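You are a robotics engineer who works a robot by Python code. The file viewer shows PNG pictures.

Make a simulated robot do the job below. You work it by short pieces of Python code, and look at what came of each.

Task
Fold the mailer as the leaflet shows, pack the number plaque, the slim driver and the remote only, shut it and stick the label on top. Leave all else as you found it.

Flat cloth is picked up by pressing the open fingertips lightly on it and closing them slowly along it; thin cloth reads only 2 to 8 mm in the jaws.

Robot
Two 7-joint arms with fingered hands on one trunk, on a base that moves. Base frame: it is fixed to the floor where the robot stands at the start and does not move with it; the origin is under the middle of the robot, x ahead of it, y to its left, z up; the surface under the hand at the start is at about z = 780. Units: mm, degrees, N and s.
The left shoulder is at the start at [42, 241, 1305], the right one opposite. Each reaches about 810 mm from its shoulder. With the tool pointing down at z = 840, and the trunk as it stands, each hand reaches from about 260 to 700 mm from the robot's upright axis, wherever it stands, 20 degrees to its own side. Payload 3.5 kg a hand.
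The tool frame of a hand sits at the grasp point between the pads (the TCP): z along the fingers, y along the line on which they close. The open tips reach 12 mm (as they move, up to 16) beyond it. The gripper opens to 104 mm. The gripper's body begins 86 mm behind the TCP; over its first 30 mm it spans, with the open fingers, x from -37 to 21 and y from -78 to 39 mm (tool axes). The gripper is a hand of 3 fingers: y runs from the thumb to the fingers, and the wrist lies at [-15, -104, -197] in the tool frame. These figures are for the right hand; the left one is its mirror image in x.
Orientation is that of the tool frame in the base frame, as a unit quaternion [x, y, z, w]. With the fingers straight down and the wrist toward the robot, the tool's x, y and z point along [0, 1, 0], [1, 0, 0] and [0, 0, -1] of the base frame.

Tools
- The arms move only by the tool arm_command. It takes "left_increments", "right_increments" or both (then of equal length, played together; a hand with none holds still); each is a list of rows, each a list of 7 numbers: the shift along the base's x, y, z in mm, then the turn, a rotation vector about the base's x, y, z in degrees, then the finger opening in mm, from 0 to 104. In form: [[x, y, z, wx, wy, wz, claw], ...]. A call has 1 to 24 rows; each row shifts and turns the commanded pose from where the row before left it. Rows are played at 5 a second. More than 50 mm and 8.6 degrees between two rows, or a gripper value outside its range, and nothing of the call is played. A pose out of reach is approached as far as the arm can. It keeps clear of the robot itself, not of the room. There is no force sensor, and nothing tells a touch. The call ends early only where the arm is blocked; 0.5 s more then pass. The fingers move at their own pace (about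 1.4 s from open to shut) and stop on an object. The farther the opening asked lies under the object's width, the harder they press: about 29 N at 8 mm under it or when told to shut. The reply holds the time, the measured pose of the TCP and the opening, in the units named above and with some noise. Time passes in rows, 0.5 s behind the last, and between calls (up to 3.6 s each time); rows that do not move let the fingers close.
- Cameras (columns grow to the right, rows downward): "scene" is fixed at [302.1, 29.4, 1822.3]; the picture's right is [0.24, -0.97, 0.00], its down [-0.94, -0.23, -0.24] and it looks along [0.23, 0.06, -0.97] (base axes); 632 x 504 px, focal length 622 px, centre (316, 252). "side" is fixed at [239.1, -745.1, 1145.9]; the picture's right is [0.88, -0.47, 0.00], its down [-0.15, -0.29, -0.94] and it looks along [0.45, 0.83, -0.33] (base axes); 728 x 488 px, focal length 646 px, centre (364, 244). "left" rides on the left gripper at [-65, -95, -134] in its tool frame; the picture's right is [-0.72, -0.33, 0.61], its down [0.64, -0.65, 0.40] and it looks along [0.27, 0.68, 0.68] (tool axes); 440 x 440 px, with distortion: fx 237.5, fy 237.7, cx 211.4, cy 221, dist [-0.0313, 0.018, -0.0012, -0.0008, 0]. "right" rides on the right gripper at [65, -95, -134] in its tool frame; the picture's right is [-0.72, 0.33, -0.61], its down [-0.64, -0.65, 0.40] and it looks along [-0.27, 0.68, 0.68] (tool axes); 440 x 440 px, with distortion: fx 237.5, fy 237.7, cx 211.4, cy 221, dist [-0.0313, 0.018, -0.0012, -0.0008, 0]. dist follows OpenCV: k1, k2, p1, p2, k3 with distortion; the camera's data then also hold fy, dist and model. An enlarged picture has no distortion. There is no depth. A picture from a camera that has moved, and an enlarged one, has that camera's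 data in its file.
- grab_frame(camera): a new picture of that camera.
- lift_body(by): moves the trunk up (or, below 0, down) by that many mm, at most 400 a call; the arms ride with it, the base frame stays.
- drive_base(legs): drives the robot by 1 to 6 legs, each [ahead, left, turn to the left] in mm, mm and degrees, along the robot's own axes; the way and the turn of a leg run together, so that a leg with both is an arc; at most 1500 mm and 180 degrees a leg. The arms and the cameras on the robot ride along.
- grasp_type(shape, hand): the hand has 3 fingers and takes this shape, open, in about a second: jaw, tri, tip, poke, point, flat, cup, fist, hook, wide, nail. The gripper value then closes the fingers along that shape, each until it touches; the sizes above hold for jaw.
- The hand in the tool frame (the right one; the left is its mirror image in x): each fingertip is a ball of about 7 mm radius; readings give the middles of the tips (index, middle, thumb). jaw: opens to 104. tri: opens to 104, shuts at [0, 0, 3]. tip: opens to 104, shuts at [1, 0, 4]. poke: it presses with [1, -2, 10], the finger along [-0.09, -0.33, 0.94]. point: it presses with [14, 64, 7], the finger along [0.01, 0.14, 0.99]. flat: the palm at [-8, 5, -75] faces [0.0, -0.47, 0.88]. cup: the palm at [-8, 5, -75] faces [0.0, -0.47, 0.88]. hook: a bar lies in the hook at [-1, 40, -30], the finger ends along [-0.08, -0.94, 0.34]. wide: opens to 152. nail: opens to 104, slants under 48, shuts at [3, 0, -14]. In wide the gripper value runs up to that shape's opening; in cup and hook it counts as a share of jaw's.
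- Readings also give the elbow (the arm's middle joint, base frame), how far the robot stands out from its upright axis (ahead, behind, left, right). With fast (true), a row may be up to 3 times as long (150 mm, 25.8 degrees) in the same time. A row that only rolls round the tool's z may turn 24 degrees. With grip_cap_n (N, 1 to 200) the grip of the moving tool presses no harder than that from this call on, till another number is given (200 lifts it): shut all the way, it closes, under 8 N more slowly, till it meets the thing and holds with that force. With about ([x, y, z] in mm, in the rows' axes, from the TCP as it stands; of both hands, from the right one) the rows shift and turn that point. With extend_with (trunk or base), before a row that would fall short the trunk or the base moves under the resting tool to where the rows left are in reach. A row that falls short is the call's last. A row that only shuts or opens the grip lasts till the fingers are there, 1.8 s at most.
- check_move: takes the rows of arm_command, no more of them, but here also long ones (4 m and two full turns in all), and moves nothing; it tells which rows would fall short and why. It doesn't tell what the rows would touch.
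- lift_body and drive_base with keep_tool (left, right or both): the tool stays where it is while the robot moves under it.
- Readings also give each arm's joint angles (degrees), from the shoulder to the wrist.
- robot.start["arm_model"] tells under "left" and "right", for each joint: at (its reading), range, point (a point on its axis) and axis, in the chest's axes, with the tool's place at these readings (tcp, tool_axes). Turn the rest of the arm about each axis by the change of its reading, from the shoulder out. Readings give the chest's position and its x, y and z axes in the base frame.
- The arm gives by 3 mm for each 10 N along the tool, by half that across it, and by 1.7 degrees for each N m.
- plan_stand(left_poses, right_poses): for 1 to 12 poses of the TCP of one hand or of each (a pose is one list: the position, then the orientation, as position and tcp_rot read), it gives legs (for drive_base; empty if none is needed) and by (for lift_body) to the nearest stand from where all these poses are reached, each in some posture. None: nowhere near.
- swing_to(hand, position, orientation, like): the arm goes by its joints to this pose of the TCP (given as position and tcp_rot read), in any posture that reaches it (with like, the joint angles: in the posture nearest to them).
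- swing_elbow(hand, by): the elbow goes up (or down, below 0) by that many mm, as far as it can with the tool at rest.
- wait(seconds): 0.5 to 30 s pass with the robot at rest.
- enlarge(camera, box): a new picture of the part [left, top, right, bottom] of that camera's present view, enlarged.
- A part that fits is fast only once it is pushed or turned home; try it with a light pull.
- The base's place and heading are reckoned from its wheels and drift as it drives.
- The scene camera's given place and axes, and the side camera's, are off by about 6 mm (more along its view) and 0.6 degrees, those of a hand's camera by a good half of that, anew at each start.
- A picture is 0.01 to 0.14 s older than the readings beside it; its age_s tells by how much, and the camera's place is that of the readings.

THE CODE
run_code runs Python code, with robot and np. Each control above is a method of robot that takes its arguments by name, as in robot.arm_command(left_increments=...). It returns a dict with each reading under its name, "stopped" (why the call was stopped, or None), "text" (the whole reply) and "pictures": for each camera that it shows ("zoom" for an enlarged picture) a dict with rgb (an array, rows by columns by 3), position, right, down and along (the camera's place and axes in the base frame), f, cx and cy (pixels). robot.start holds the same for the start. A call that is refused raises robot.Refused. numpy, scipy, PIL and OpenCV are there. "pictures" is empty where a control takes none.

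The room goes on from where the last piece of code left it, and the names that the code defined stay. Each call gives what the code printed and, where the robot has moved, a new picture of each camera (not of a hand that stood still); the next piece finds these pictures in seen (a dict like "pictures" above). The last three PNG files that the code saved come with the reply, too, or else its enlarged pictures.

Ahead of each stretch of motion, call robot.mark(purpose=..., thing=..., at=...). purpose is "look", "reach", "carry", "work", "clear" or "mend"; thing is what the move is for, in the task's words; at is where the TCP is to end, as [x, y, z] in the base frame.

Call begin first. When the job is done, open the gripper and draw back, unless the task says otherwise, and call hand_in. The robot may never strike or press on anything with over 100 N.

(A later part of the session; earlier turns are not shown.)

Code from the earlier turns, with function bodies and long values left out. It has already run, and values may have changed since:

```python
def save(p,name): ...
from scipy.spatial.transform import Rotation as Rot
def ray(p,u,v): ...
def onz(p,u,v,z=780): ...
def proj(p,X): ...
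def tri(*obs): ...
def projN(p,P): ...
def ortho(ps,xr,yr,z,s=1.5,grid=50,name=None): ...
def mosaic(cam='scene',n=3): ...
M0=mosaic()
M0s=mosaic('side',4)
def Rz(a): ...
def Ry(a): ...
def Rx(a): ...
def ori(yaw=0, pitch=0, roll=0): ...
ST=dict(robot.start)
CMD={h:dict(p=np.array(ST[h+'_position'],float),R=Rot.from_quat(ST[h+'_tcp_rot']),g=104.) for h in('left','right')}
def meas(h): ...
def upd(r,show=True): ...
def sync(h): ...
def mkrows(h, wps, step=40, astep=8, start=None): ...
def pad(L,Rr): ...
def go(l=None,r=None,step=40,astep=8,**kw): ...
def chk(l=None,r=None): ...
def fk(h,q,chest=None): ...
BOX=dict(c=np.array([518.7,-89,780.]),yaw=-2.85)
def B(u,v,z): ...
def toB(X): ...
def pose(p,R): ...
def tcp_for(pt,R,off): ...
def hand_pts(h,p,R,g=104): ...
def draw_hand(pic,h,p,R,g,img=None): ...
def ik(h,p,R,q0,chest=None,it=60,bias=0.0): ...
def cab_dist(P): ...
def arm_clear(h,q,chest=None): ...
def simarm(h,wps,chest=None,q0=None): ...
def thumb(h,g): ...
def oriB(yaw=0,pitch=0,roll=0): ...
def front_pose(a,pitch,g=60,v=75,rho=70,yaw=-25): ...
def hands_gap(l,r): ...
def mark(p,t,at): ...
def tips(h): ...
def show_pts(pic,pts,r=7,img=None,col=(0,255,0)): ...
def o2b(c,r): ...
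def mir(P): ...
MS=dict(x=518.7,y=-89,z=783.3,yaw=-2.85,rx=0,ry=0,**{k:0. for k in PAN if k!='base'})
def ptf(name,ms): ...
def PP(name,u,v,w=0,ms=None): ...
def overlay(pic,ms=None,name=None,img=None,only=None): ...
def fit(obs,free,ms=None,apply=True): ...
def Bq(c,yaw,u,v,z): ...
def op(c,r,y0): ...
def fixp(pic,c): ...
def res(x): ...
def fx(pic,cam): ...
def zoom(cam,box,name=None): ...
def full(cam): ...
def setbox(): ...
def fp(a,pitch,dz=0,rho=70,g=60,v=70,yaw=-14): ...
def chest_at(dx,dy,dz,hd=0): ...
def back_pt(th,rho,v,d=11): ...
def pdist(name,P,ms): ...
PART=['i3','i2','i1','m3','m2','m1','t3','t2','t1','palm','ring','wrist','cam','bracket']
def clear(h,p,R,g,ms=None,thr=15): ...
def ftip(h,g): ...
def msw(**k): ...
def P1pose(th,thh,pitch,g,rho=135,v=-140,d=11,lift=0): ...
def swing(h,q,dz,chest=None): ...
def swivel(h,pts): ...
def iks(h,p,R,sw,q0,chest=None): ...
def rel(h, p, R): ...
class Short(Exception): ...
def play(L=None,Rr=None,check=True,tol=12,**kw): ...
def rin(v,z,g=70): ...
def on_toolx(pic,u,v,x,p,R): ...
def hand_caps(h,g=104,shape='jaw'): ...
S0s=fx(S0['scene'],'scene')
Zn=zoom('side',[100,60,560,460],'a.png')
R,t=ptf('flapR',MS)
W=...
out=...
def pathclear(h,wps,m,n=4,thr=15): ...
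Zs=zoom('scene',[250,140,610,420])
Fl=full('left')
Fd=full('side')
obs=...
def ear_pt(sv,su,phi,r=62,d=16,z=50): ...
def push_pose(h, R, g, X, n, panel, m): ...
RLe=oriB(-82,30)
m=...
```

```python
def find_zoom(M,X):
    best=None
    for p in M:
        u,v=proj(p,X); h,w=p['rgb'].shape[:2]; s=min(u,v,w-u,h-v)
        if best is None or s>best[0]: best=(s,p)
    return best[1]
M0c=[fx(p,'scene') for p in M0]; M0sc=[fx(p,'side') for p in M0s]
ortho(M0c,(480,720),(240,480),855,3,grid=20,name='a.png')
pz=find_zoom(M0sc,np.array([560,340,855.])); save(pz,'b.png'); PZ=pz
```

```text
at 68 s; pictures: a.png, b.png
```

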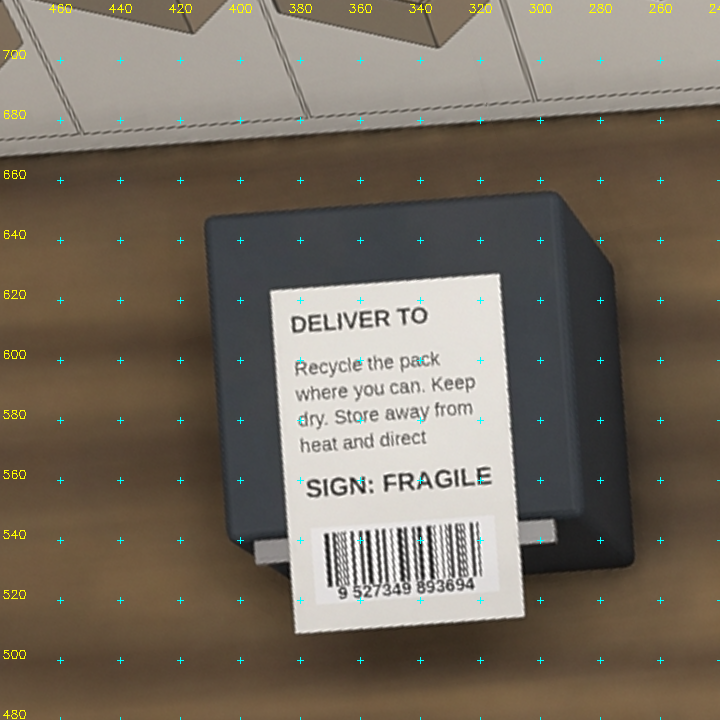

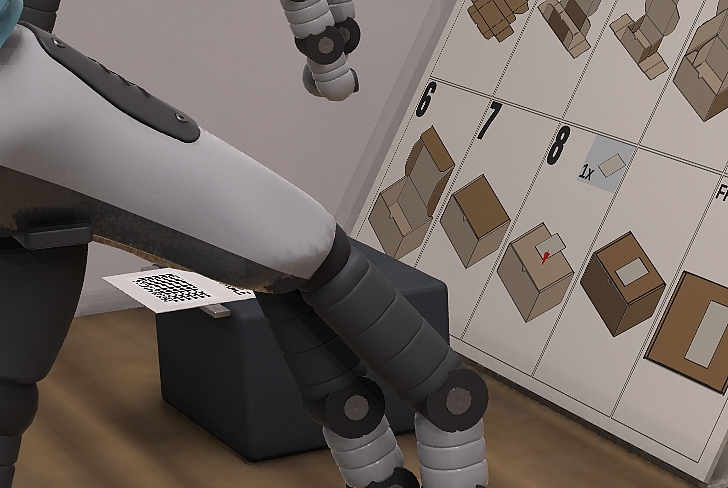

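```python
OBST={'printer':((598,349,817),(55,59,37),4.2),'label':((526,343,854),(16,39,3),4.2),'leaflet':((810,350,930),(100,200,150),4.4),'fix':((628,-462,788),(30,55,9),-10),'plaque':((772,-468,785),(75,55,6),7)}
_clear=clear
def clear(h,p,R,g,ms=None,thr=15):
    s=_clear(h,p,R,g,ms,thr); H=hand_pts(h,p,R,g)
    for k,(c,hf,yw) in OBST.items():
        L=np.abs(Rz(-yw).apply(H[:,:3]-c))-hf; d=np.linalg.norm(np.maximum(L,0),axis=1)-H[:,3]; j=d.argmin()
        if d[j]<thr+10: s=f'{k.upper()}/{PART[int(H[j,4])]} {d[j]:.0f} '+s
    return s
MS.update(back=92,lid=2,flapR=12,front=90.8)
out=[(B(55,-265,165),Rz(BOX['yaw'])*Ry(-38)*ori(-90,-78),104),(B(5,-290,165),oriB(-45,-30),104),(B(-18,-205,145),oriB(10,-5),104),(B(-12,-45,125),oriB(35,0),104),(B(-8,-30,30),None,104),(B(-8,-30,9),None,104)]
pathclear('right',out[:5],MS)
def ear_path(h,su,R,phis,z=34,r=62,extra={}):
    sv=1 if h=='left' else -1; nm='ear'+('F' if su<0 else 'B')+h[0].upper(); W=[]
    for phi in phis:
        Rr=R(phi) if callable(R) else R
        m=msw(**extra); m[nm]=phi; p,d=push_pose(h,Rr,0,ear_pt(sv,su,phi,r,0,z),None,nm,m); W.append((p,Rr,0))
        s=clear(h,p,Rr,0,m,thr=12); print(nm,phi,np.round(toB(p)),' '.join(x for x in s.split() if not x.startswith(nm)))
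    return W
RLe=oriB(-85,34)
EF=ear_path('left',-1,RLe,(0,25,50,75,100,120,137))
pre=[(B(-40,262,50),oriB(-62,3),40),(B(-112,250,45),oriB(-78,24),0),(B(-126,197,34),RLe,0)]
pathclear('left',pre,MS)
EB=ear_path('left',1,lambda f:oriB(-88,28+8*min(1,f/75)),(0,25,50,75,100,120,137),extra=dict(earFL=90))
simarm('left',pre+EF+EB);
```

```text
[  74. -187.  176.] flapR/t2+14
   [ -18. -205.  145.] flapR/m1+8 flapR/m2+9 flapR/m3+11 flapR/i1+12 flapR/i2+12 flapR/i3+14
   [ -17. -165.  140.] flapR/m1+14 flapR/m2+14
earFL 0 [-113.  193.   34.] 
earFL 25 [-85. 198.  34.] 
earFL 50 [-56. 190.  34.] 
earFL 75 [-34. 168.  34.] 
earFL 100 [-23. 142.  34.] 
earFL 120 [-23. 119.  34.] 
earFL 137 [-30. 101.  34.] 
   [-28. 261.  20.] innerL/m3+6 innerL/i3+6 innerL/t3+6 stripL/i3+7 table/m3 9 sideL/i3+11 stripL/m3+13
   [-115.  237.   42.] earFL/m2-10 earFL/m3-12
   [-119.  223.   39.] earFL/m2-7 earFL/m3-9 earFL/m1-12
   [-122.  210.   37.] earFL/m2-10 earFL/m1-11 earFL/m3-13
   [-126.  197.   34.] earFL/m1-13 earFL/m2-14
earBL 0 [104. 193.  35.] PRINTER/cam 20
earBL 25 [ 79. 195.  35.] LABEL/cam 15 PRINTER/cam 19
earBL 50 [ 54. 187.  34.] LABEL/cam 16 PRINTER/ring 20
earBL 75 [ 33. 167.  34.] LABEL/wrist 13 PRINTER/wrist 12
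earBL 100 [ 23. 141.  34.] LABEL/wrist 16 PRINTER/wrist 15
earBL 120 [ 22. 121.  34.] LABEL/wrist 21 PRINTER/wrist 19
earBL 137 [ 26. 104.  33.] 
left [476.7 189.8 830. ] res 0.1 [ 42  56 -92 100  59 -15 -13] elbow [ 306.6  473.5 1196.3] cab 615
left [404.5 179.  825. ] res 0.0 [  64   47 -142   91   52   36   -6] elbow [ 364.1  451.3 1224.4] cab 651
left [389.6 126.2 814. ] res 0.0 [  58   37 -141   80   48   49   -3] elbow [ 376.4  409.8 1185.1] cab 622
left [402.7 122.  814.3] res 0.0 [  58   36 -141   78   48   49   -1] elbow [ 381.9  403.7 1185.5] cab 621
left [430.9 126.4 814.3] res 0.0 [  60   34 -142   73   47   52    4] elbow [ 390.8  394.1 1187.3] cab 633
left [459.2 117.7 814.2] res 0.0 [  61   30 -142   68   47   53    8] elbow [ 400.4  378.2 1185.4] cab 633
left [481.3  95.9 814.1] res 0.0 [  61   26 -142   63   48   53   12] elbow [ 408.8  358.3 1181.4] cab 620
left [491.5  69.1 813.9] res 0.0 [  61   23 -140   61   49   51   13] elbow [ 414.1  340.9 1177.3] cab 599
left [491.2  47.  813.8] res 0.0 [  60   21 -139   62   50   49   13] elbow [ 416.3  330.2 1174.3] cab 579
left [484.5  28.4 813.8] res 0.0 [  60   20 -138   63   51   46   11] elbow [ 416.6  324.2 1171.7] cab 559
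left [619.4 118.4 814.6] res 17.7 [  56   10 -145   16   38   68   43] elbow [ 412.4  277.5 1151.4] cab 613
left [594.8 121.2 814.6] res 10.0 [  54   11 -145   16   40   72   40] elbow [ 404.4  283.3 1143.4] cab 613
left [569.4 113.3 814.5] res 1.8 [  50   10 -144   11   42   77   40] elbow [ 388.8  275.7 1126.4] cab 601
left [548.5  93.5 814.2] res 0.3 [  54   13 -143   27   43   71   32] elbow [ 401.3  293.5 1142.5] cab 620
left [537.9  68.1 813.9] res 0.2 [  56   14 -142   37   44   65   28] elbow [ 410.   296.4 1153. ] cab 615
left [536.3  48.2 813.6] res 0.0 [  57   12 -141   38   44   62   27] elbow [ 412.1  288.6 1153.4] cab 601
left [540.4  30.5 813.3] res 0.1 [  56   10 -141   36   44   62   29] elbow [ 411.4  275.  1149.7] cab 587
at 68 s; pictures: none, as the robot has not moved
```

```python
RLe=oriB(-72,30)
EF=ear_path('left',-1,lambda f:oriB(-70-8*min(1,f/100),26+6*min(1,f/50)),(0,25,50,75,100,120,137))
pre=[(B(-45,262,55),oriB(-62,3),30),(B(-122,250,50),oriB(-67,18),0),(EF[0][0]+Rz(BOX['yaw']).apply([-12,4,0]),EF[0][1],0)]
pathclear('left',pre,MS)
EB=ear_path('left',1,lambda f:oriB(-72,28+4*min(1,f/75)),(0,25,50,75,100,120,137),extra=dict(earFL=90),r=64,z=36)
simarm('left',pre+EF+EB);
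chk(l=pre+EF+EB,r=out)
```

```text
earFL 0 [-116.  193.   34.] 
earFL 25 [-87. 199.  34.] 
earFL 50 [-56. 189.  34.] 
earFL 75 [-34. 167.  34.] 
earFL 100 [-23. 143.  34.] 
earFL 120 [-23. 120.  34.] 
earFL 137 [-29. 101.  34.] 
   [-29. 261.  21.] innerL/m3+7 innerL/i3+7 innerL/t3+7 table/m3 10 stripL/i3+11
   [-123.  237.   46.] earFL/m2-14
   [-125.  223.   42.] earFL/m2-10 earFL/m3-13 earFL/m1-14
   [-126.  210.   38.] earFL/m2-11 earFL/m1-11 earFL/m3-14
   [-128.  197.   34.] earFL/m1-12 earFL/m2-13
earBL 0 [105. 195.  37.] 
earBL 25 [ 77. 196.  37.] 
earBL 50 [ 52. 188.  36.] 
earBL 75 [ 32. 169.  36.] 
earBL 100 [ 21. 142.  36.] 
earBL 120 [ 21. 120.  36.] earFL/t2-11
earBL 137 [ 25. 103.  35.] earFL/t1-7 earFL/t2-9
left [471.7 189.9 835. ] res 0.1 [ 41  57 -91 102  56 -16 -11] elbow [ 301.3  477.  1197.5] cab 614
left [394.5 179.2 830. ] res 0.1 [  42   61 -110  103   54   14  -16] elbow [ 285.1  490.6 1208.1] cab 625
left [387.7 126.3 814.4] res 0.3 [  39   51 -111   95   51   23  -15] elbow [ 300.3  460.  1172.9] cab 591
left [399.6 122.1 814.4] res 0.3 [  41   50 -112   94   51   23  -13] elbow [ 307.8  455.4 1172.3] cab 589
left [428.9 127.4 814.3] res 0.0 [  48   46 -119   86   45   31   -2] elbow [ 334.2  442.1 1177.3] cab 609
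left [459.4 117.4 814.2] res 0.1 [  51   41 -122   77   42   38    5] elbow [ 356.   420.1 1173.5] cab 615
left [481.6  95.  814.1] res 0.1 [  53   36 -123   73   41   38   10] elbow [ 374.6  397.3 1171. ] cab 603
left [491.7  70.1 813.9] res 0.0 [  55   31 -124   70   40   38   12] elbow [ 387.1  376.7 1167.8] cab 587
left [491.4  47.4 813.8] res 0.0 [  54   29 -123   70   42   35   11] elbow [ 389.4  365.8 1162.6] cab 565
left [484.6  28.5 813.8] res 0.0 [  53   28 -121   71   43   33    9] elbow [ 388.   359.7 1157.1] cab 545
left [620.8 120.4 816.6] res 0.1 [  58   19 -131   35   39   52   37] elbow [ 413.9  318.8 1165.8] cab 639
left [592.3 122.3 816.6] res 0.0 [  59   25 -129   47   40   48   29] elbow [ 408.5  348.  1174.1] cab 649
left [567.7 114.3 816.5] res 0.0 [  58   28 -127   55   41   45   23] elbow [ 401.   363.9 1175.1] cab 644
left [547.   95.7 816.2] res 0.0 [  56   30 -124   61   43   42   18] elbow [ 394.3  369.5 1170.9] cab 621
left [535.8  68.4 815.9] res 0.0 [  55   29 -122   65   45   37   14] elbow [ 392.9  364.8 1165.9] cab 591
left [534.9  46.6 815.6] res 0.0 [  54   27 -121   65   46   35   13] elbow [ 394.5  354.5 1161.1] cab 571
left [538.6  29.4 815.3] res 0.0 [  54   24 -120   64   46   34   13] elbow [ 397.3  342.9 1157.5] cab 557
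every row is in reach
left fingertips at the last pose, as now bent (base frame): [[544.0, -14.0, 837.0], [560.0, -8.0, 837.0], [526.0, 67.0, 787.0]]
right fingertips at the last pose, as now bent (base frame): [[549.0, -66.0, 787.0], [558.0, -80.0, 785.0], [453.0, -135.0, 785.0]]
at 68 s; pictures: scene, side
```

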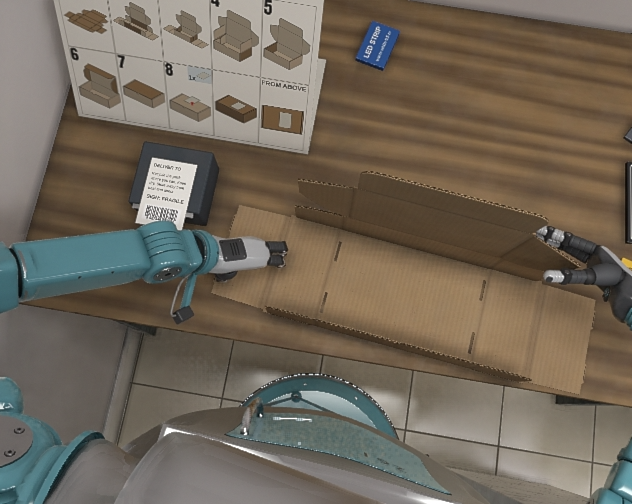

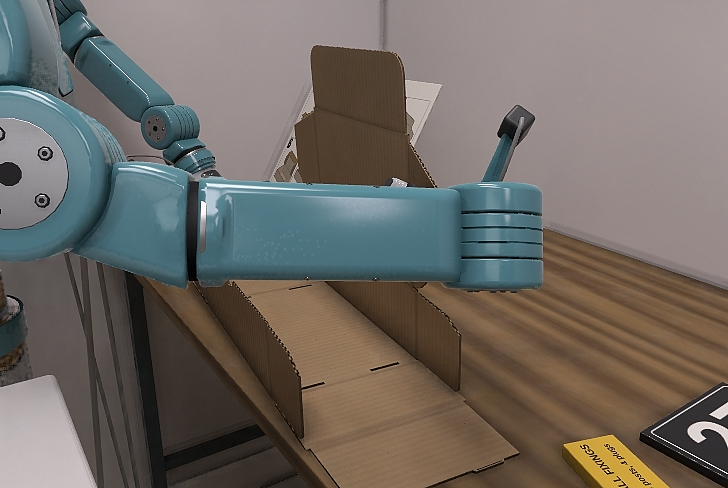

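```python
out=[(B(55,-265,165),Rz(BOX['yaw'])*Ry(-38)*ori(-90,-78),104),(B(0,-290,165),oriB(-45,-30),104),(B(-24,-205,140),oriB(12,-5),104),(B(-12,-50,122),oriB(35,0),104),(B(-8,-32,32),None,104,3),(B(-8,-32,9),None,104,2)]
pre=[(B(-45,262,55),oriB(-62,3),3,4),(B(-124,250,50),oriB(-67,18),3,6),(EF[0][0]+Rz(BOX['yaw']).apply([-12,4,0]),EF[0][1],3,4)]
mark('reach','mailer: front left ear; right hand holds the base',pre[-1][0])
go(l=[(None,None,80,8)]+pre,r=out)
print(ST['left_fingertips'],tips('right'))
Zs=zoom('scene',[220,170,520,400]); overlay(Zs,name='a.png'); Zr=zoom('right',[0,0,260,260]); overlay(Zr,name='b.png');
```

```text
left t 74.5 [387.3 125.8 814.9] err [-0.4 -0.5  0.5] rot [ 0.5 -0.3 -0.1] g 2.6 q [  37   52 -108   96   49   22  -14]
right t 74.5 [ 501.7 -104.3  791.6] err [-2.1  0.4  2.6] rot [ 1.7 -1.  -1. ] g 101.5 q [  5  26 -45  95  12 -41  15]
[[-6.1, 8.4, 4.5], [11.2, 9.4, 4.0], [0.1, -8.7, 3.1]] [array([548.5, -67.5, 790.6]), array([556.3, -82.4, 788.8]), array([ 451.3, -137.2,  789.2])]
at 75 s; pictures: scene, right, left, side, a.png, b.png
```

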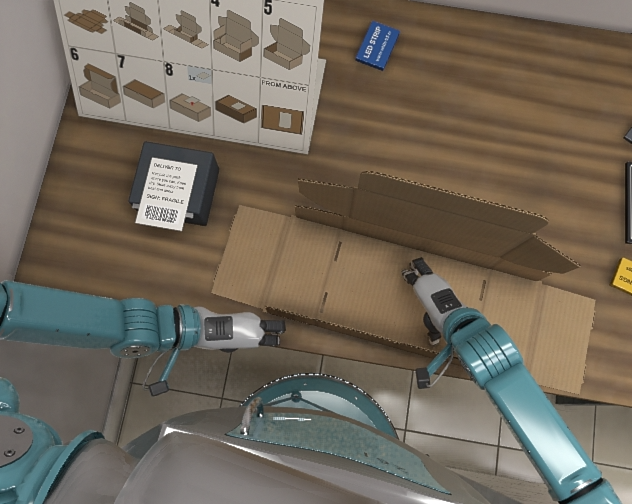

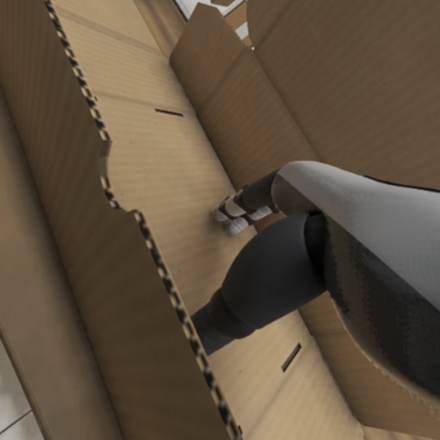

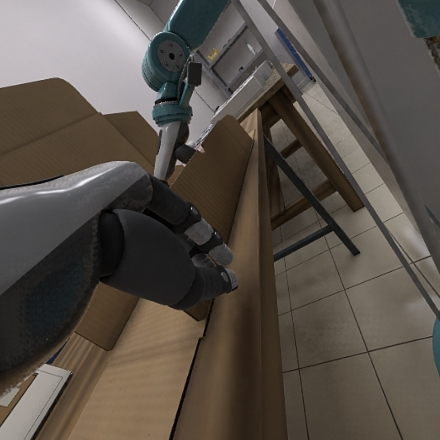

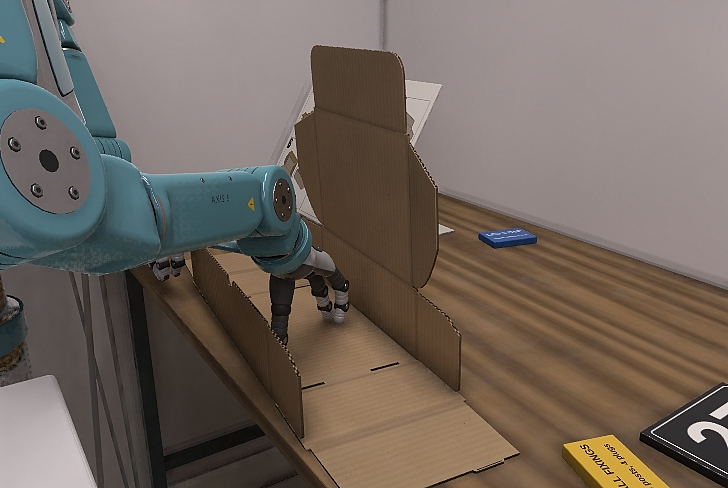

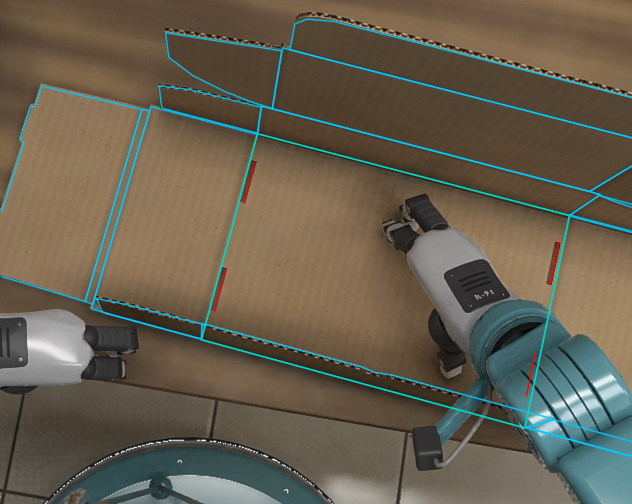

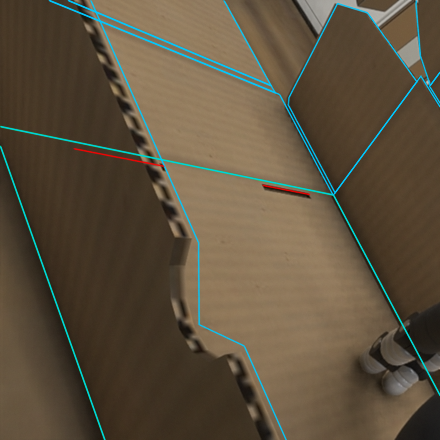

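```python
mark('work','mailer: fold the front left ear in',EF[-1][0])
go(l=[(w[0],w[1],3,n) for w,n in zip(EF,(1,2,2,2,2,2,2))],r=[(CMD['right']['p']+[0,0,-2],None,104,1)])
Zs=zoom('scene',[250,180,450,340]); overlay(Zs,msw(earFL=135),name='a.png'); Zr=zoom('right',[0,0,260,260]); overlay(Zr,msw(earFL=135),name='b.png');
```

```text
left t 77.6 [482.3  31.  813.5] err [-2.3  2.5 -0.3] rot [ 0.1 -0.1  0.2] g 2.5 q [  51   29 -119   72   40   32   10]
right t 77.6 [ 507.8 -104.4  791.6] err [4.  0.3 4.6] rot [ 1.7 -1.3 -1.2] g 94.7 q [  6  26 -45  94  12 -40  15]
at 78 s; pictures: scene, right, left, side, a.png, b.png
```

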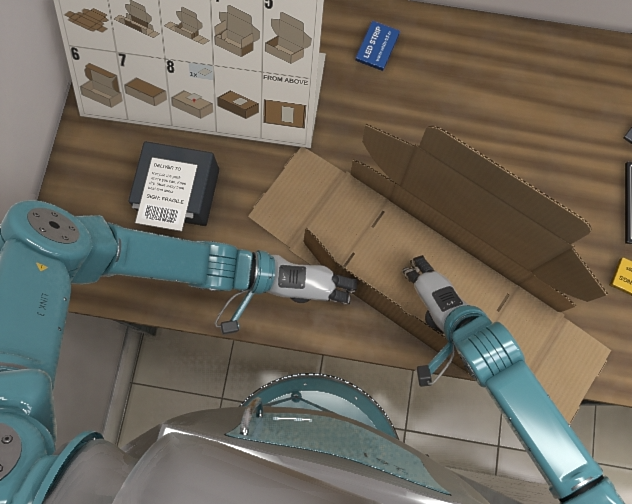

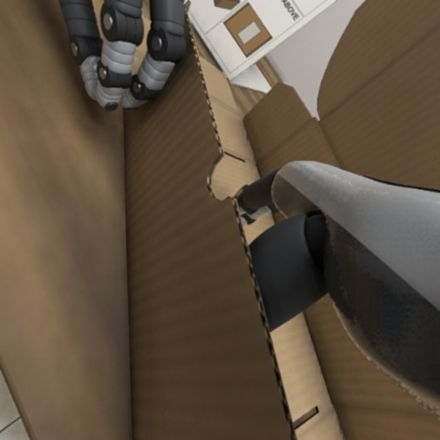

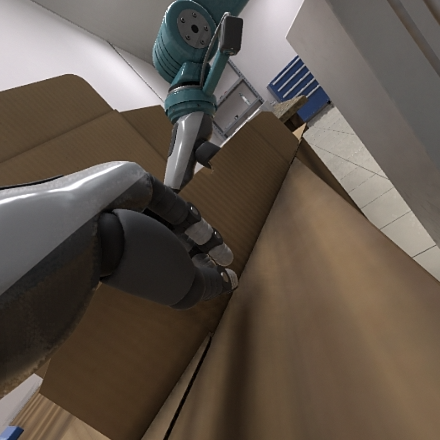

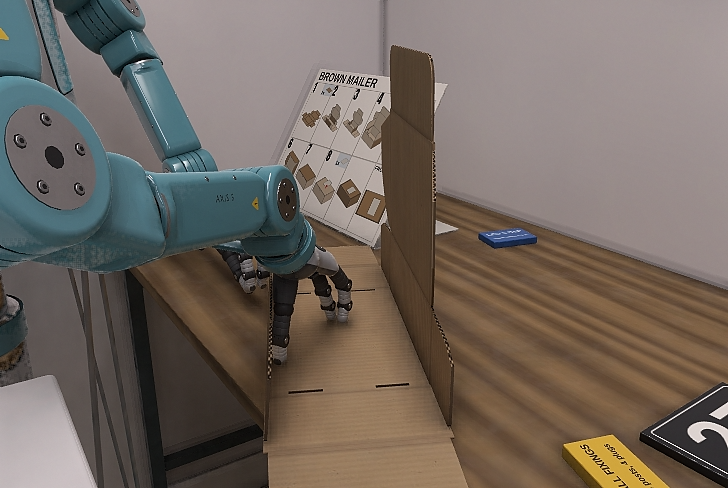

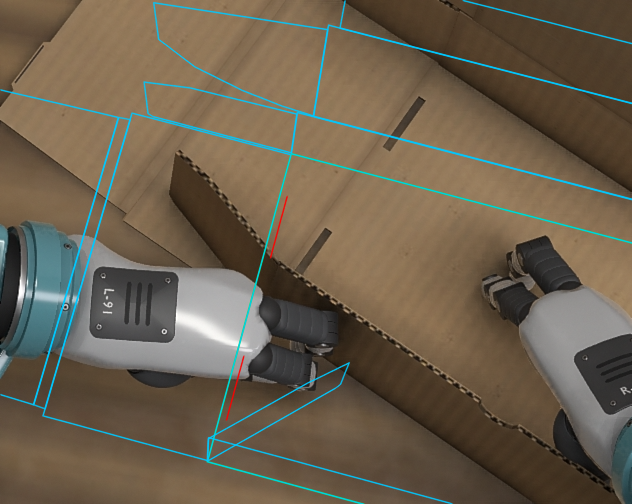

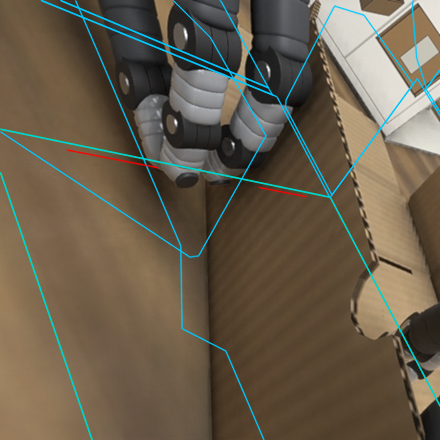

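```python
Zs=zoom('scene',[230,110,480,340],'a.png'); Zn=zoom('side',[220,220,480,470],'b.png'); Zl=zoom('left',[20,260,260,440],'c.png'); Fs=full('scene')
```

```text
at 81 s; pictures: a.png, b.png, c.png
```

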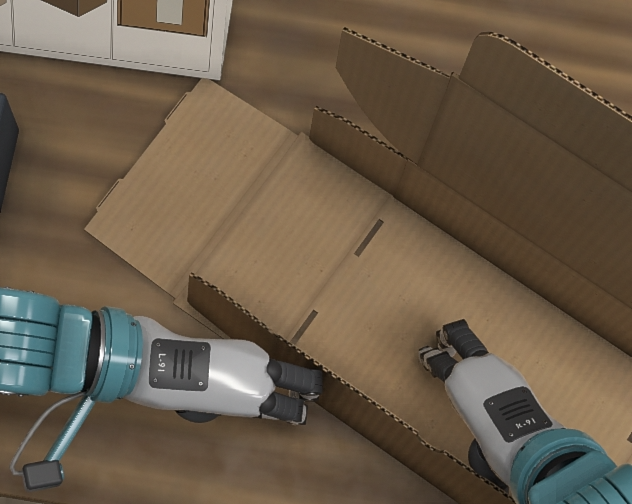

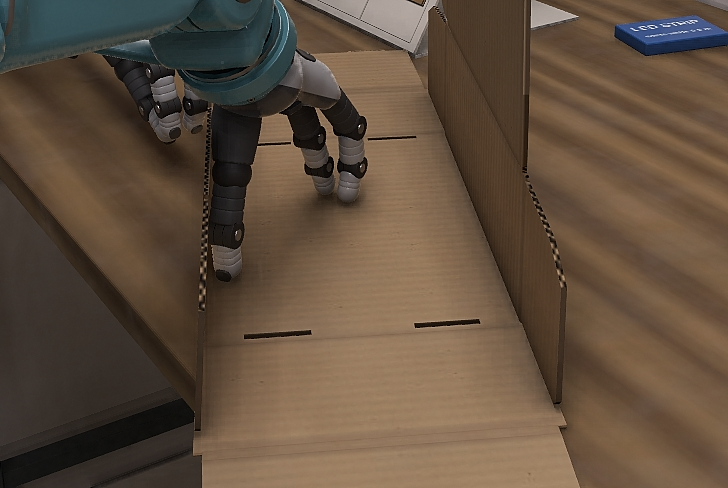

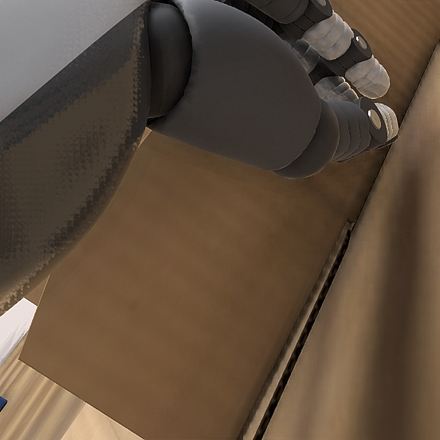

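```python
MS.update(yaw=-22,x=540,y=-75,earFL=10)
obs=[(Zs,(381,221),('base',64,127)),(Zs,(357,254),('base',28,127)),(Zs,(316,312),('base',-28,127)),(Zs,(85,229),('innerL',-80.6,314.5)),(Zs,(191,273),('earFL',-156.4,212.5)),(Zs,(315,108),('earBL',156.4,212.5)),(Zs,(343,29),('flapL',309,200.7)),(Zs,(452,73),('lid',344,122.5)),(Zs,(422,442),('front',-164.7,0)),
(Zn,(244,337),('base',-64,-127)),(Zn,(311,332),('base',-28,-127)),(Zn,(415,326),('base',28,-127)),(Zn,(480,321),('base',64,-127)),(Zn,(416,137),('base',64,127)),(Zn,(368,139),('base',28,127)),(Zn,(204,309),('earFR',-156.4,-212.5)),(Zn,(560,286),('earBR',156.4,-212.5)),(Fs,(607,294),('flapR',309,-200.7))]
fit(obs,['x','y','yaw','front','back','lid','earFL','flapR']); setbox()
print('L tips',[toB(x) for x in tips('left')],'R tips',[toB(x) for x in tips('right')],ST['right_fingertips'])
print(clear('left',*meas('left'),3),'|',clear('right',*meas('right'),95))
print('leaflet before',onz(S0s,309,153,783),onz(S0s,77,115,783),'now',onz(Fs,311,146,783),onz(Fs,77,115,783), PP('innerL',80.6,314.5))
ortho([Fs,Zs],(300,950),(-500,600),783,1.2,name='a.png');
```

```text
{'x': 547.6, 'y': -102.7, 'yaw': -21.5, 'front': 96.2, 'back': 92.6, 'lid': -2.6, 'earFL': 4.3, 'flapR': 11.7} res mm [1.2 1.1 1.4 0.5 0.4 0.8 0.2 0.3 3.9 0.7 0.3 0.7 0.2 0.4 0.4 1.4 0.8 0. ]
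L tips [array([-109.7,   89.2,   34.1]), array([-95.7,  99.4,  34. ]), array([-112.8,  105.4,   26.3])] R tips [array([-6.2, 35.1, 10.8]), array([ 6.8, 26. ,  9.7]), array([-71.1, -64. ,   8.3])] [[5.3, 59.2, 2.9], [-10.6, 59.3, 3.8], [0.3, -59.2, 1.3]]
front/m2-1 front/m3-1 front/m1-3 front/i2-15 front/i3-15 | base/t3+_4 base/m3+_1 base/i3+_1 table/t3 -0 front/t1+4 front/t2+9 front/t3+11
leaflet before [724.7 147.3 783. ] [691.9 573.9 783. ] now [738.7 147.2 783. ] [691.9 573.9 783. ] [737.8 160.4 783.3]
at 81 s; pictures: a.png
```

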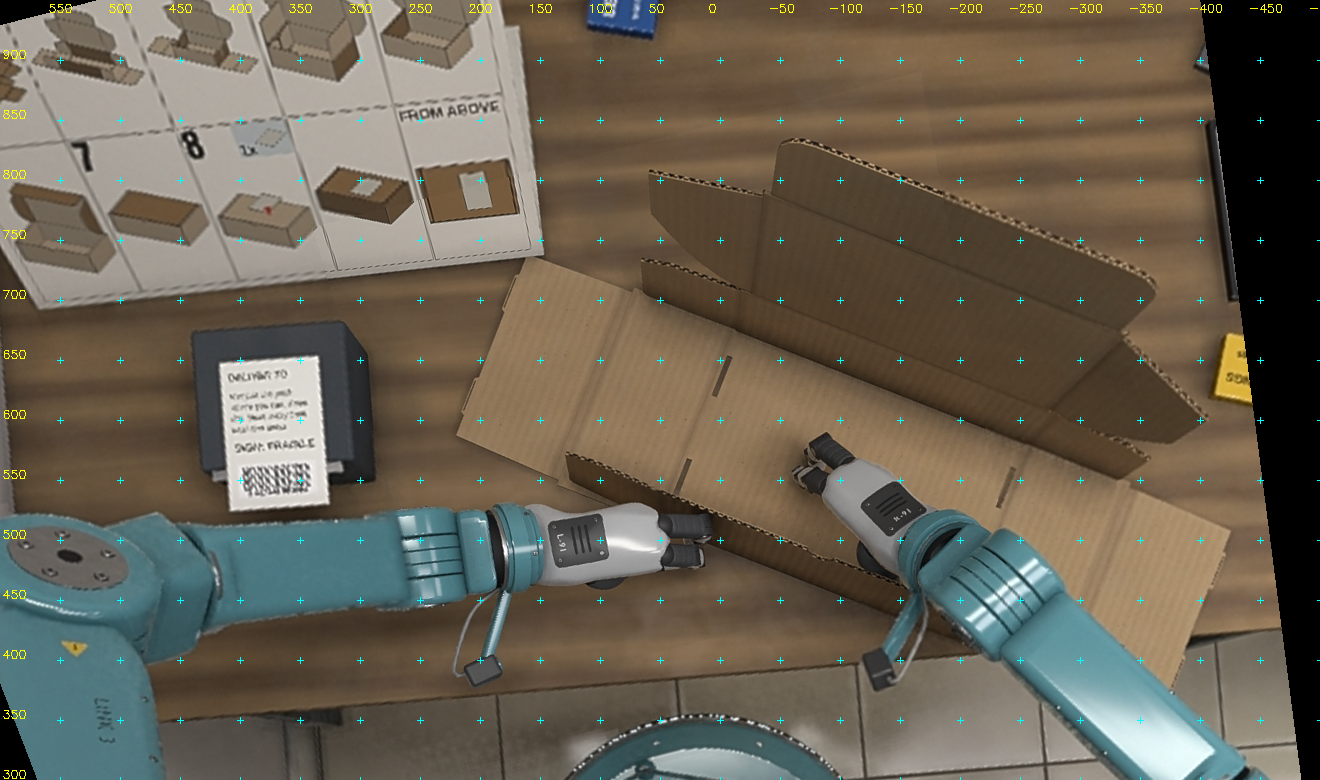

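```python
mark('mend','mailer: turn it back and hold it with the spread hand',B(0,-35,0))
pr=CMD['right']['p'].copy()
go(l=[(np.array([455,40,816.]),None,3,2),(np.array([372,132,818.]),ori(-70,26),3,4)],r=[(pr+[2,0,14],None,95,2),(B(4,-35,48),oriB(56),95,4)])
r=robot.grasp_type(shape='wide',hand='right'); upd(r); print(ST['right_fingertips'],ST['right_gripper_width'])
Zn=zoom('side',[220,200,480,440],'a.png')
```

```text
left t 82.9 [371.1 131.7 817.9] err [-0.9 -0.3 -0.1] rot [ 0.3 -0.1  0. ] g 2.9 q [  33   55 -106   98   49   21  -17]
right t 82.9 [ 537.7 -136.3  827.4] err [-0.8  0.4 -0.6] rot [ 1.4 -0.3 -0.7] g 96.7 q [ 11  32 -44  98  23 -44  11]
left t 83.8 [371.1 131.9 817.9] err [-0.9 -0.1 -0.1] rot [ 0.3  0.1 -0. ] g 2.9 q [  34   55 -106   98   49   21  -17]
right t 83.8 [ 537.6 -135.9  827.4] err [-0.9  0.8 -0.6] rot [ 1.4 -0.3 -0.7] g 149.4 q [ 11  32 -44  98  23 -44  11]
[[6.9, 81.0, -12.7], [-10.6, 81.4, -10.7], [0.3, -83.6, -14.1]] 149.4
at 84 s; pictures: scene, right, left, side, a.png
```

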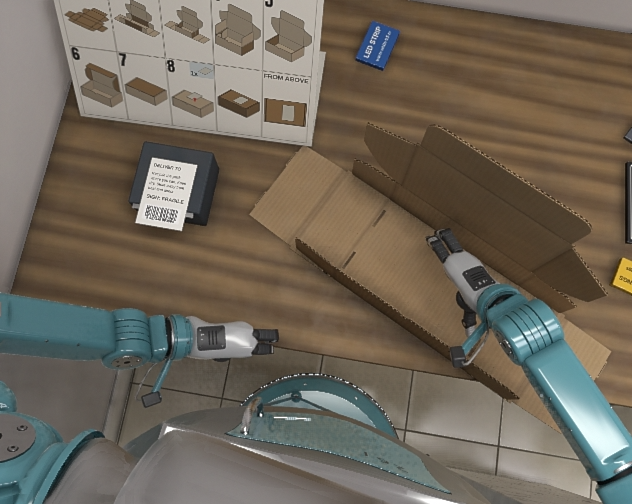

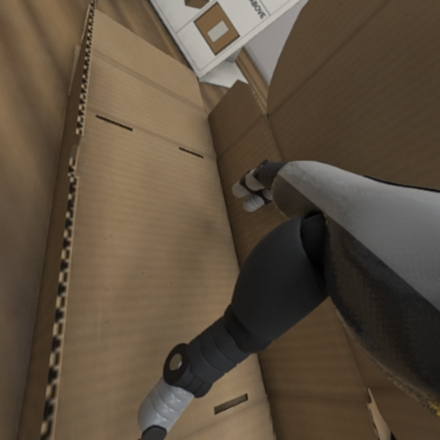

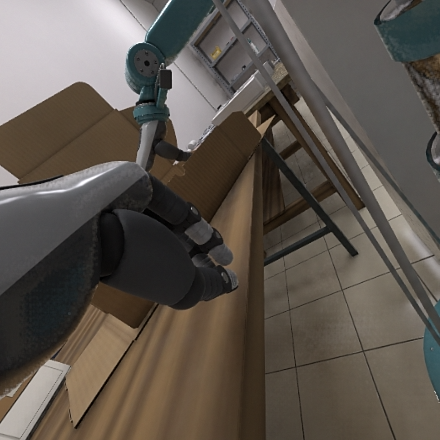

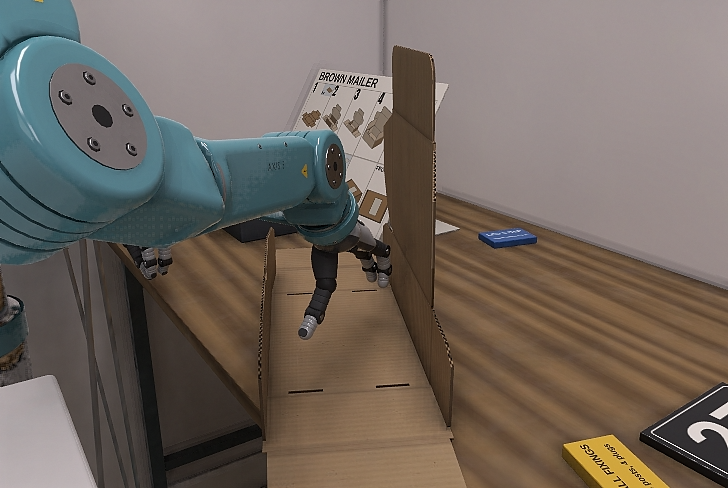

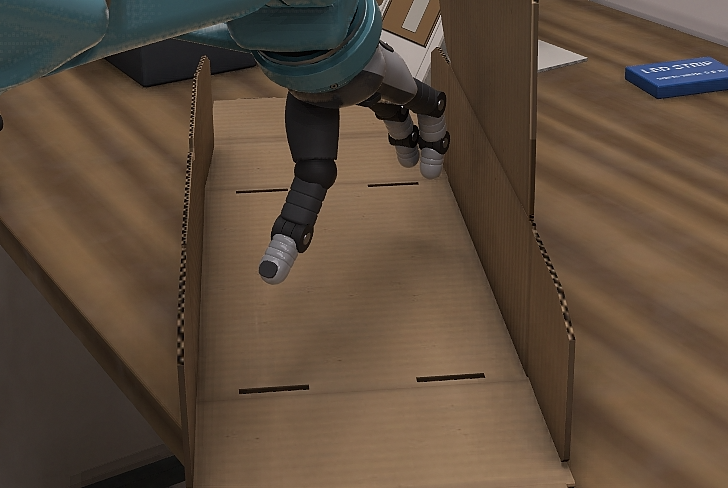

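```python
sync('right'); CMD['right']['g']=152
p1=B(4,-35,-5); yaw0=BOX['yaw']
go(r=[(B(4,-35,12),oriB(56,0.5),152,2),(p1,None,152,2)])
print(tips('right'))
go(r=[(np.array([515,-106,775.]),ori(yaw0+56+22,0.5),152,8)])
Zs=zoom('scene',[200,130,620,440],'a.png'); print(tips('right'))
```

```text
left t 84.8 [371.1 131.9 817.9] err [-0.9 -0.1 -0.1] rot [ 0.3  0.1 -0. ] g 2.9 q [  34   55 -106   98   49   21  -17]
right t 84.8 [ 537.7 -137.6  776.1] err [-0.8 -0.9  1.1] rot [ 0.4 -0.1 -0.3] g 151.6 q [ 12  28 -46  86  22 -36   8]
[array([602.2, -87.1, 790.9]), array([ 612.4, -101.1,  790.2]), array([ 468.2, -184.6,  790. ])]
left t 86.7 [371.1 131.9 817.9] err [-0.9 -0.1 -0.1] rot [ 0.3  0.1 -0. ] g 2.9 q [  34   55 -106   98   49   21  -17]
right t 86.7 [ 513.9 -107.1  775.3] err [-1.1 -1.1  0.3] rot [ 0.1 -0.1 -0.4] g 151.6 q [ 22  32 -63  84  44 -31 -14]
[array([554.9, -36.1, 789.9]), array([568.9, -44.9, 790.8]), array([ 466.7, -177. ,  790.5])]
at 87 s; pictures: scene, right, side, a.png
```

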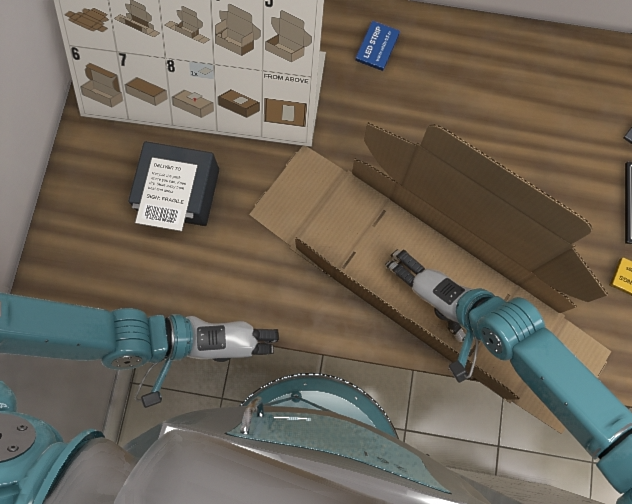

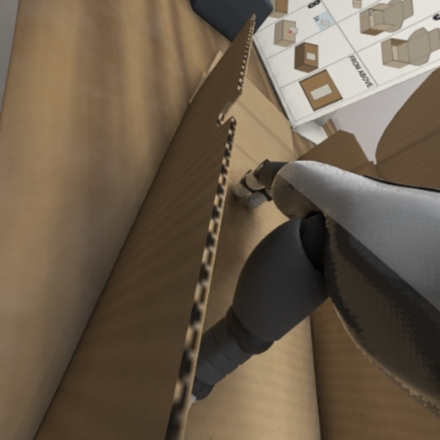

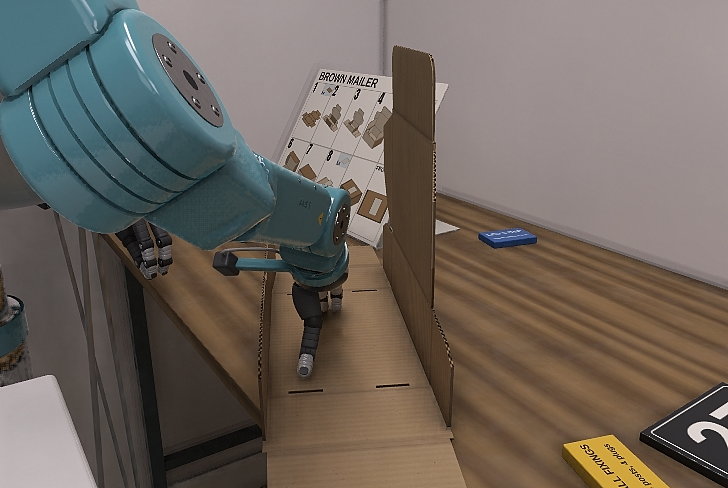

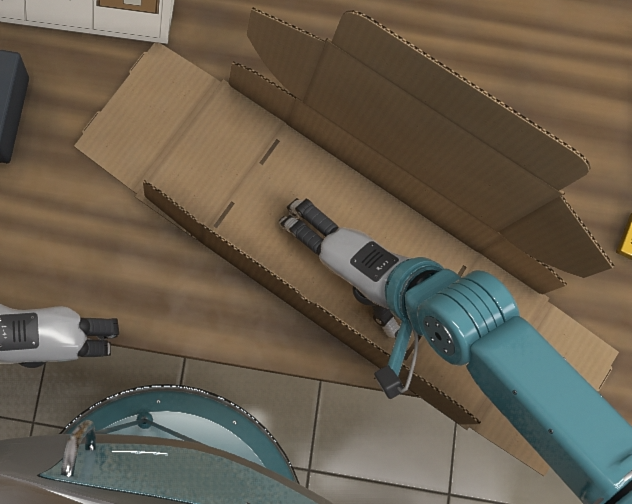

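```python
TW=np.array([0.3,-83.6,-14.1]); th=np.array([466.7,-177.,787.2])
def piv(yaw,pitch=2.5,z=None):
    R=ori(yaw,pitch); X=th.copy()
    if z is not None: X[2]=z
    return (X-R.apply(TW),R,152,1)
W=[piv(57)]+[piv(y) for y in(63,69,75,80,85,90,95,100)]
simarm('right',W[::4])
go(r=W)
Zs=zoom('scene',[200,130,620,440],'a.png'); print(tips('right'))
```

```text
right [ 512.8 -106.6  776.8] res 0.0 [ 23  33 -64  84  47 -28 -17] elbow [ 287.4 -383.7 1099.2] cab 101
right [481.6 -94.2 776.8] res 0.2 [ 33  34 -78  81  77 -29 -51] elbow [ 323.7 -387.4 1120.2] cab 132
right [452.4 -94.1 776.8] res 0.0 [ 36  33 -81  79  89 -40 -76] elbow [ 334.6 -380.5 1122.8] cab 141
left t 89.0 [371.  131.9 817.9] err [-1.  -0.1 -0.1] rot [ 0.3  0.1 -0. ] g 2.9 q [  34   55 -106   98   49   21  -17]
right t 89.0 [451.7 -95.2 778.4] err [-0.7 -1.1  1.6] rot [-0.2 -0.3 -0.6] g 151.5 q [ 35  33 -81  80  88 -40 -74]
[array([432.3, -15.7, 796.1]), array([449. , -12.7, 796.3]), array([ 465.6, -178. ,  790.3])]
at 89 s; pictures: scene, right, side, a.png
```

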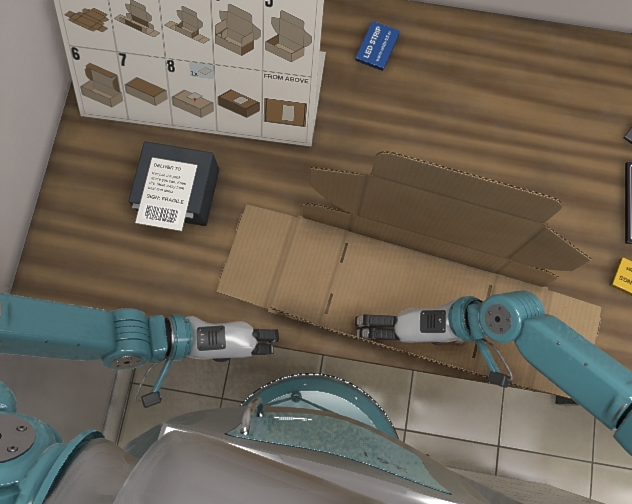

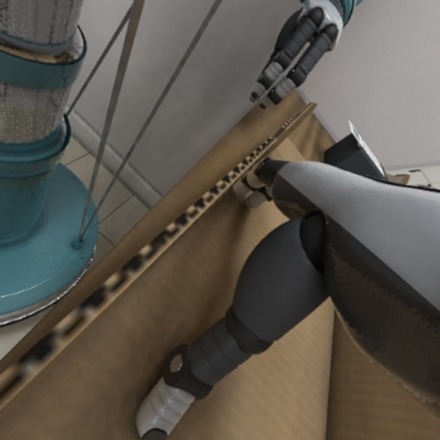

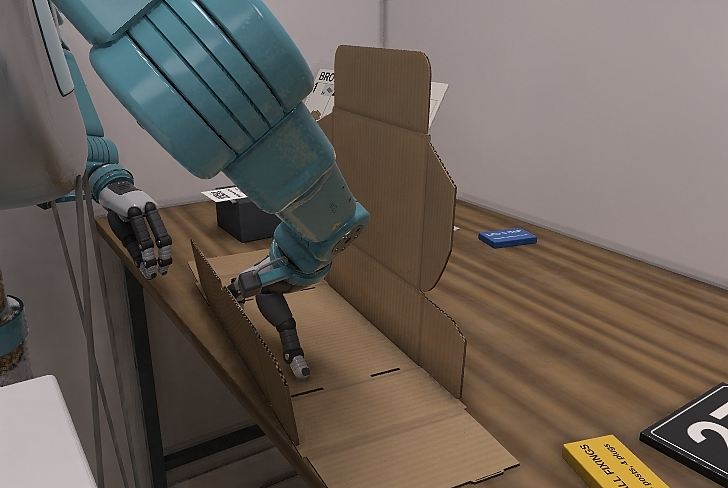

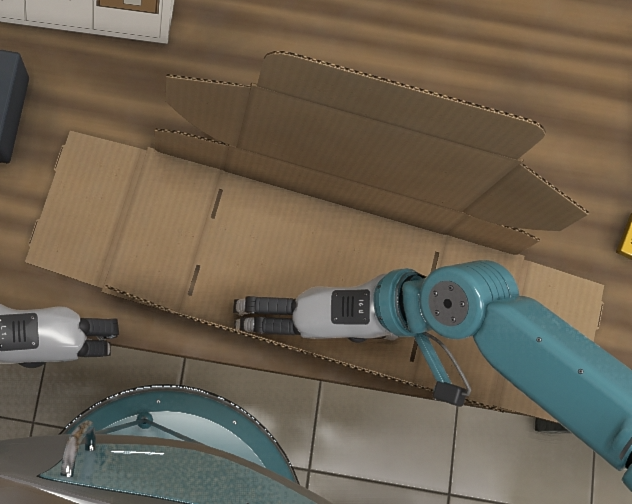

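```python
Zn=zoom('side',[170,200,540,488],'b.png'); Fd=full('side')
MS.update(x=514,y=-82,yaw=-1,front=80,back=88,earFL=3,lid=0)
obs=[(Zs,(221,189),('base',64,127)),(Zs,(212,218),('base',28,127)),(Zs,(198,265),('base',-28,127)),(Zs,(190,294),('base',-64,127)),(Zs,(25,261),('innerL',-80.6,314.5)),(Zs,(70,130),('innerL',80.6,314.5)),(Zs,(604,285),('innerR',80.6,-314.5)),(Zs,(437,252),('base',64,-127)),(Zs,(413,361),('base',-64,-127)),(Zs,(166,77),('flapL',309,200.7)),(Zs,(251,87),('lid',344,122.5)),(Zs,(523,160),('lid',344,-122.5)),(Zs,(588,213),('flapR',309,-200.7)),(Zs,(156,131),('earBL',156.4,212.5)),(Zs,(103,286),('earFL',-156.4,212.5)),
(Fd,(520,464),('innerR',80.6,-314.5)),(Fd,(466,339),('earBR',156.4,-212.5)),(Fd,(399,368),('base',64,-127)),(Fd,(371,376),('base',28,-127)),(Fd,(323,389),('base',-28,-127)),(Fd,(289,391),('earFR',-156.4,-212.5)),(Fd,(429,135),('lid',344,-122.5)),(Fd,(455,181),('flapR',309,-200.7))]
fit(obs,['x','y','z','yaw','rx','ry','front','back','lid','earFL','flapR']); overlay(Zn,name='b.png'); overlay(Zs,name='a.png');
```

```text
{'x': 510.2, 'y': -81.8, 'z': 782.6, 'yaw': -2.4, 'rx': 0.1, 'ry': -1.8, 'front': 86.9, 'back': 88.1, 'lid': -2.2, 'earFL': 2.5, 'flapR': 11.6} res mm [0.6 0.4 0.6 1.7 1.3 0.1 0.6 1.  2.8 0.3 2.  1.6 0.6 1.6 2.7 2.2 1.4 1.1
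 0.3 0.5 1.6 1.7 4.1]
at 89 s; pictures: b.png, a.png
```

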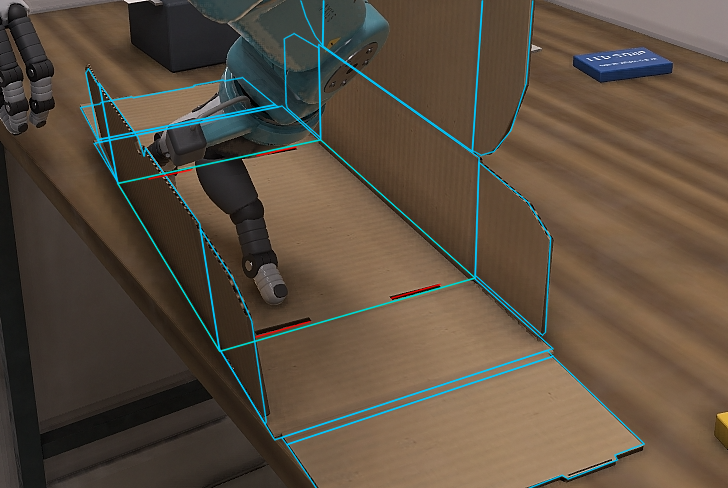

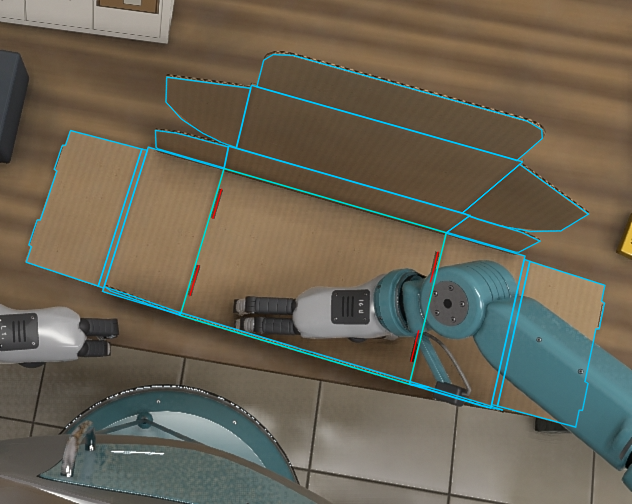

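```python
MS.update(z=783.3,rx=0,ry=0); fit(obs,['x','y','yaw','front','back','lid']); setbox()
EF=ear_path('left',-1,lambda f:oriB(-70-8*min(1,f/100),26+6*min(1,f/50)),(0,25,50,75,100,120,138),r=66,z=33)
EF=[(w[0]+[0,0,dz],w[1],3) for w,dz in zip(EF,(0,2,4,4,3,2,2))]
p0=EF[0][0]+Rz(BOX['yaw']).apply([-8,2,0]); print(p0,CMD['left']['p'])
mark('work','mailer: fold the front left ear in',EF[-1][0])
w=piv(100,0.0,z=781.5)
go(l=[(p0,EF[0][1],3,3)]+[x+(2,) for x in EF[:3]],r=[w[:3]+(2,)])
print(tips('right'))
Zs=zoom('scene',[200,170,480,390]); overlay(Zs,msw(earFL=50),name='a.png')
```

```text
{'x': 510.2, 'y': -81.9, 'yaw': -2.4, 'front': 84.5, 'back': 89.6, 'lid': -1.8} res mm [0.3 0.6 0.9 1.3 0.9 0.9 0.1 0.8 1.9 0.3 1.8 2.  0.7 1.3 2.4 1.  2.6 1.2
 0.2 1.  4.8 0.5 5.8]
earFL 0 [-124.  197.   30.] 
earFL 25 [-92. 206.  30.] 
earFL 50 [-56. 195.  31.] 
earFL 75 [-30. 170.  32.] 
earFL 100 [-19. 141.  33.] 
earFL 120 [-21. 116.  34.] 
earFL 138 [-30.  94.  34.] 
[386.6 122.5 809.5] [372. 132. 818.]
left t 92.0 [461.2 115.2 816.6] err [-1.6 -0.5  1.4] rot [ 0.3 -0.1 -0. ] g 2.9 q [  50   41 -119   77   37   37    9]
right t 92.0 [454.2 -96.1 775. ] err [ 1.7 -1.5  7.6] rot [ 0.8 -0.  -0.6] g 152.1 q [ 36  33 -81  80  86 -40 -72]
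[array([434.5, -15.8, 790.8]), array([451.6, -11.6, 789.7]), array([ 468. , -178.6,  789. ])]
at 92 s; pictures: scene, right, left, side, a.png
```

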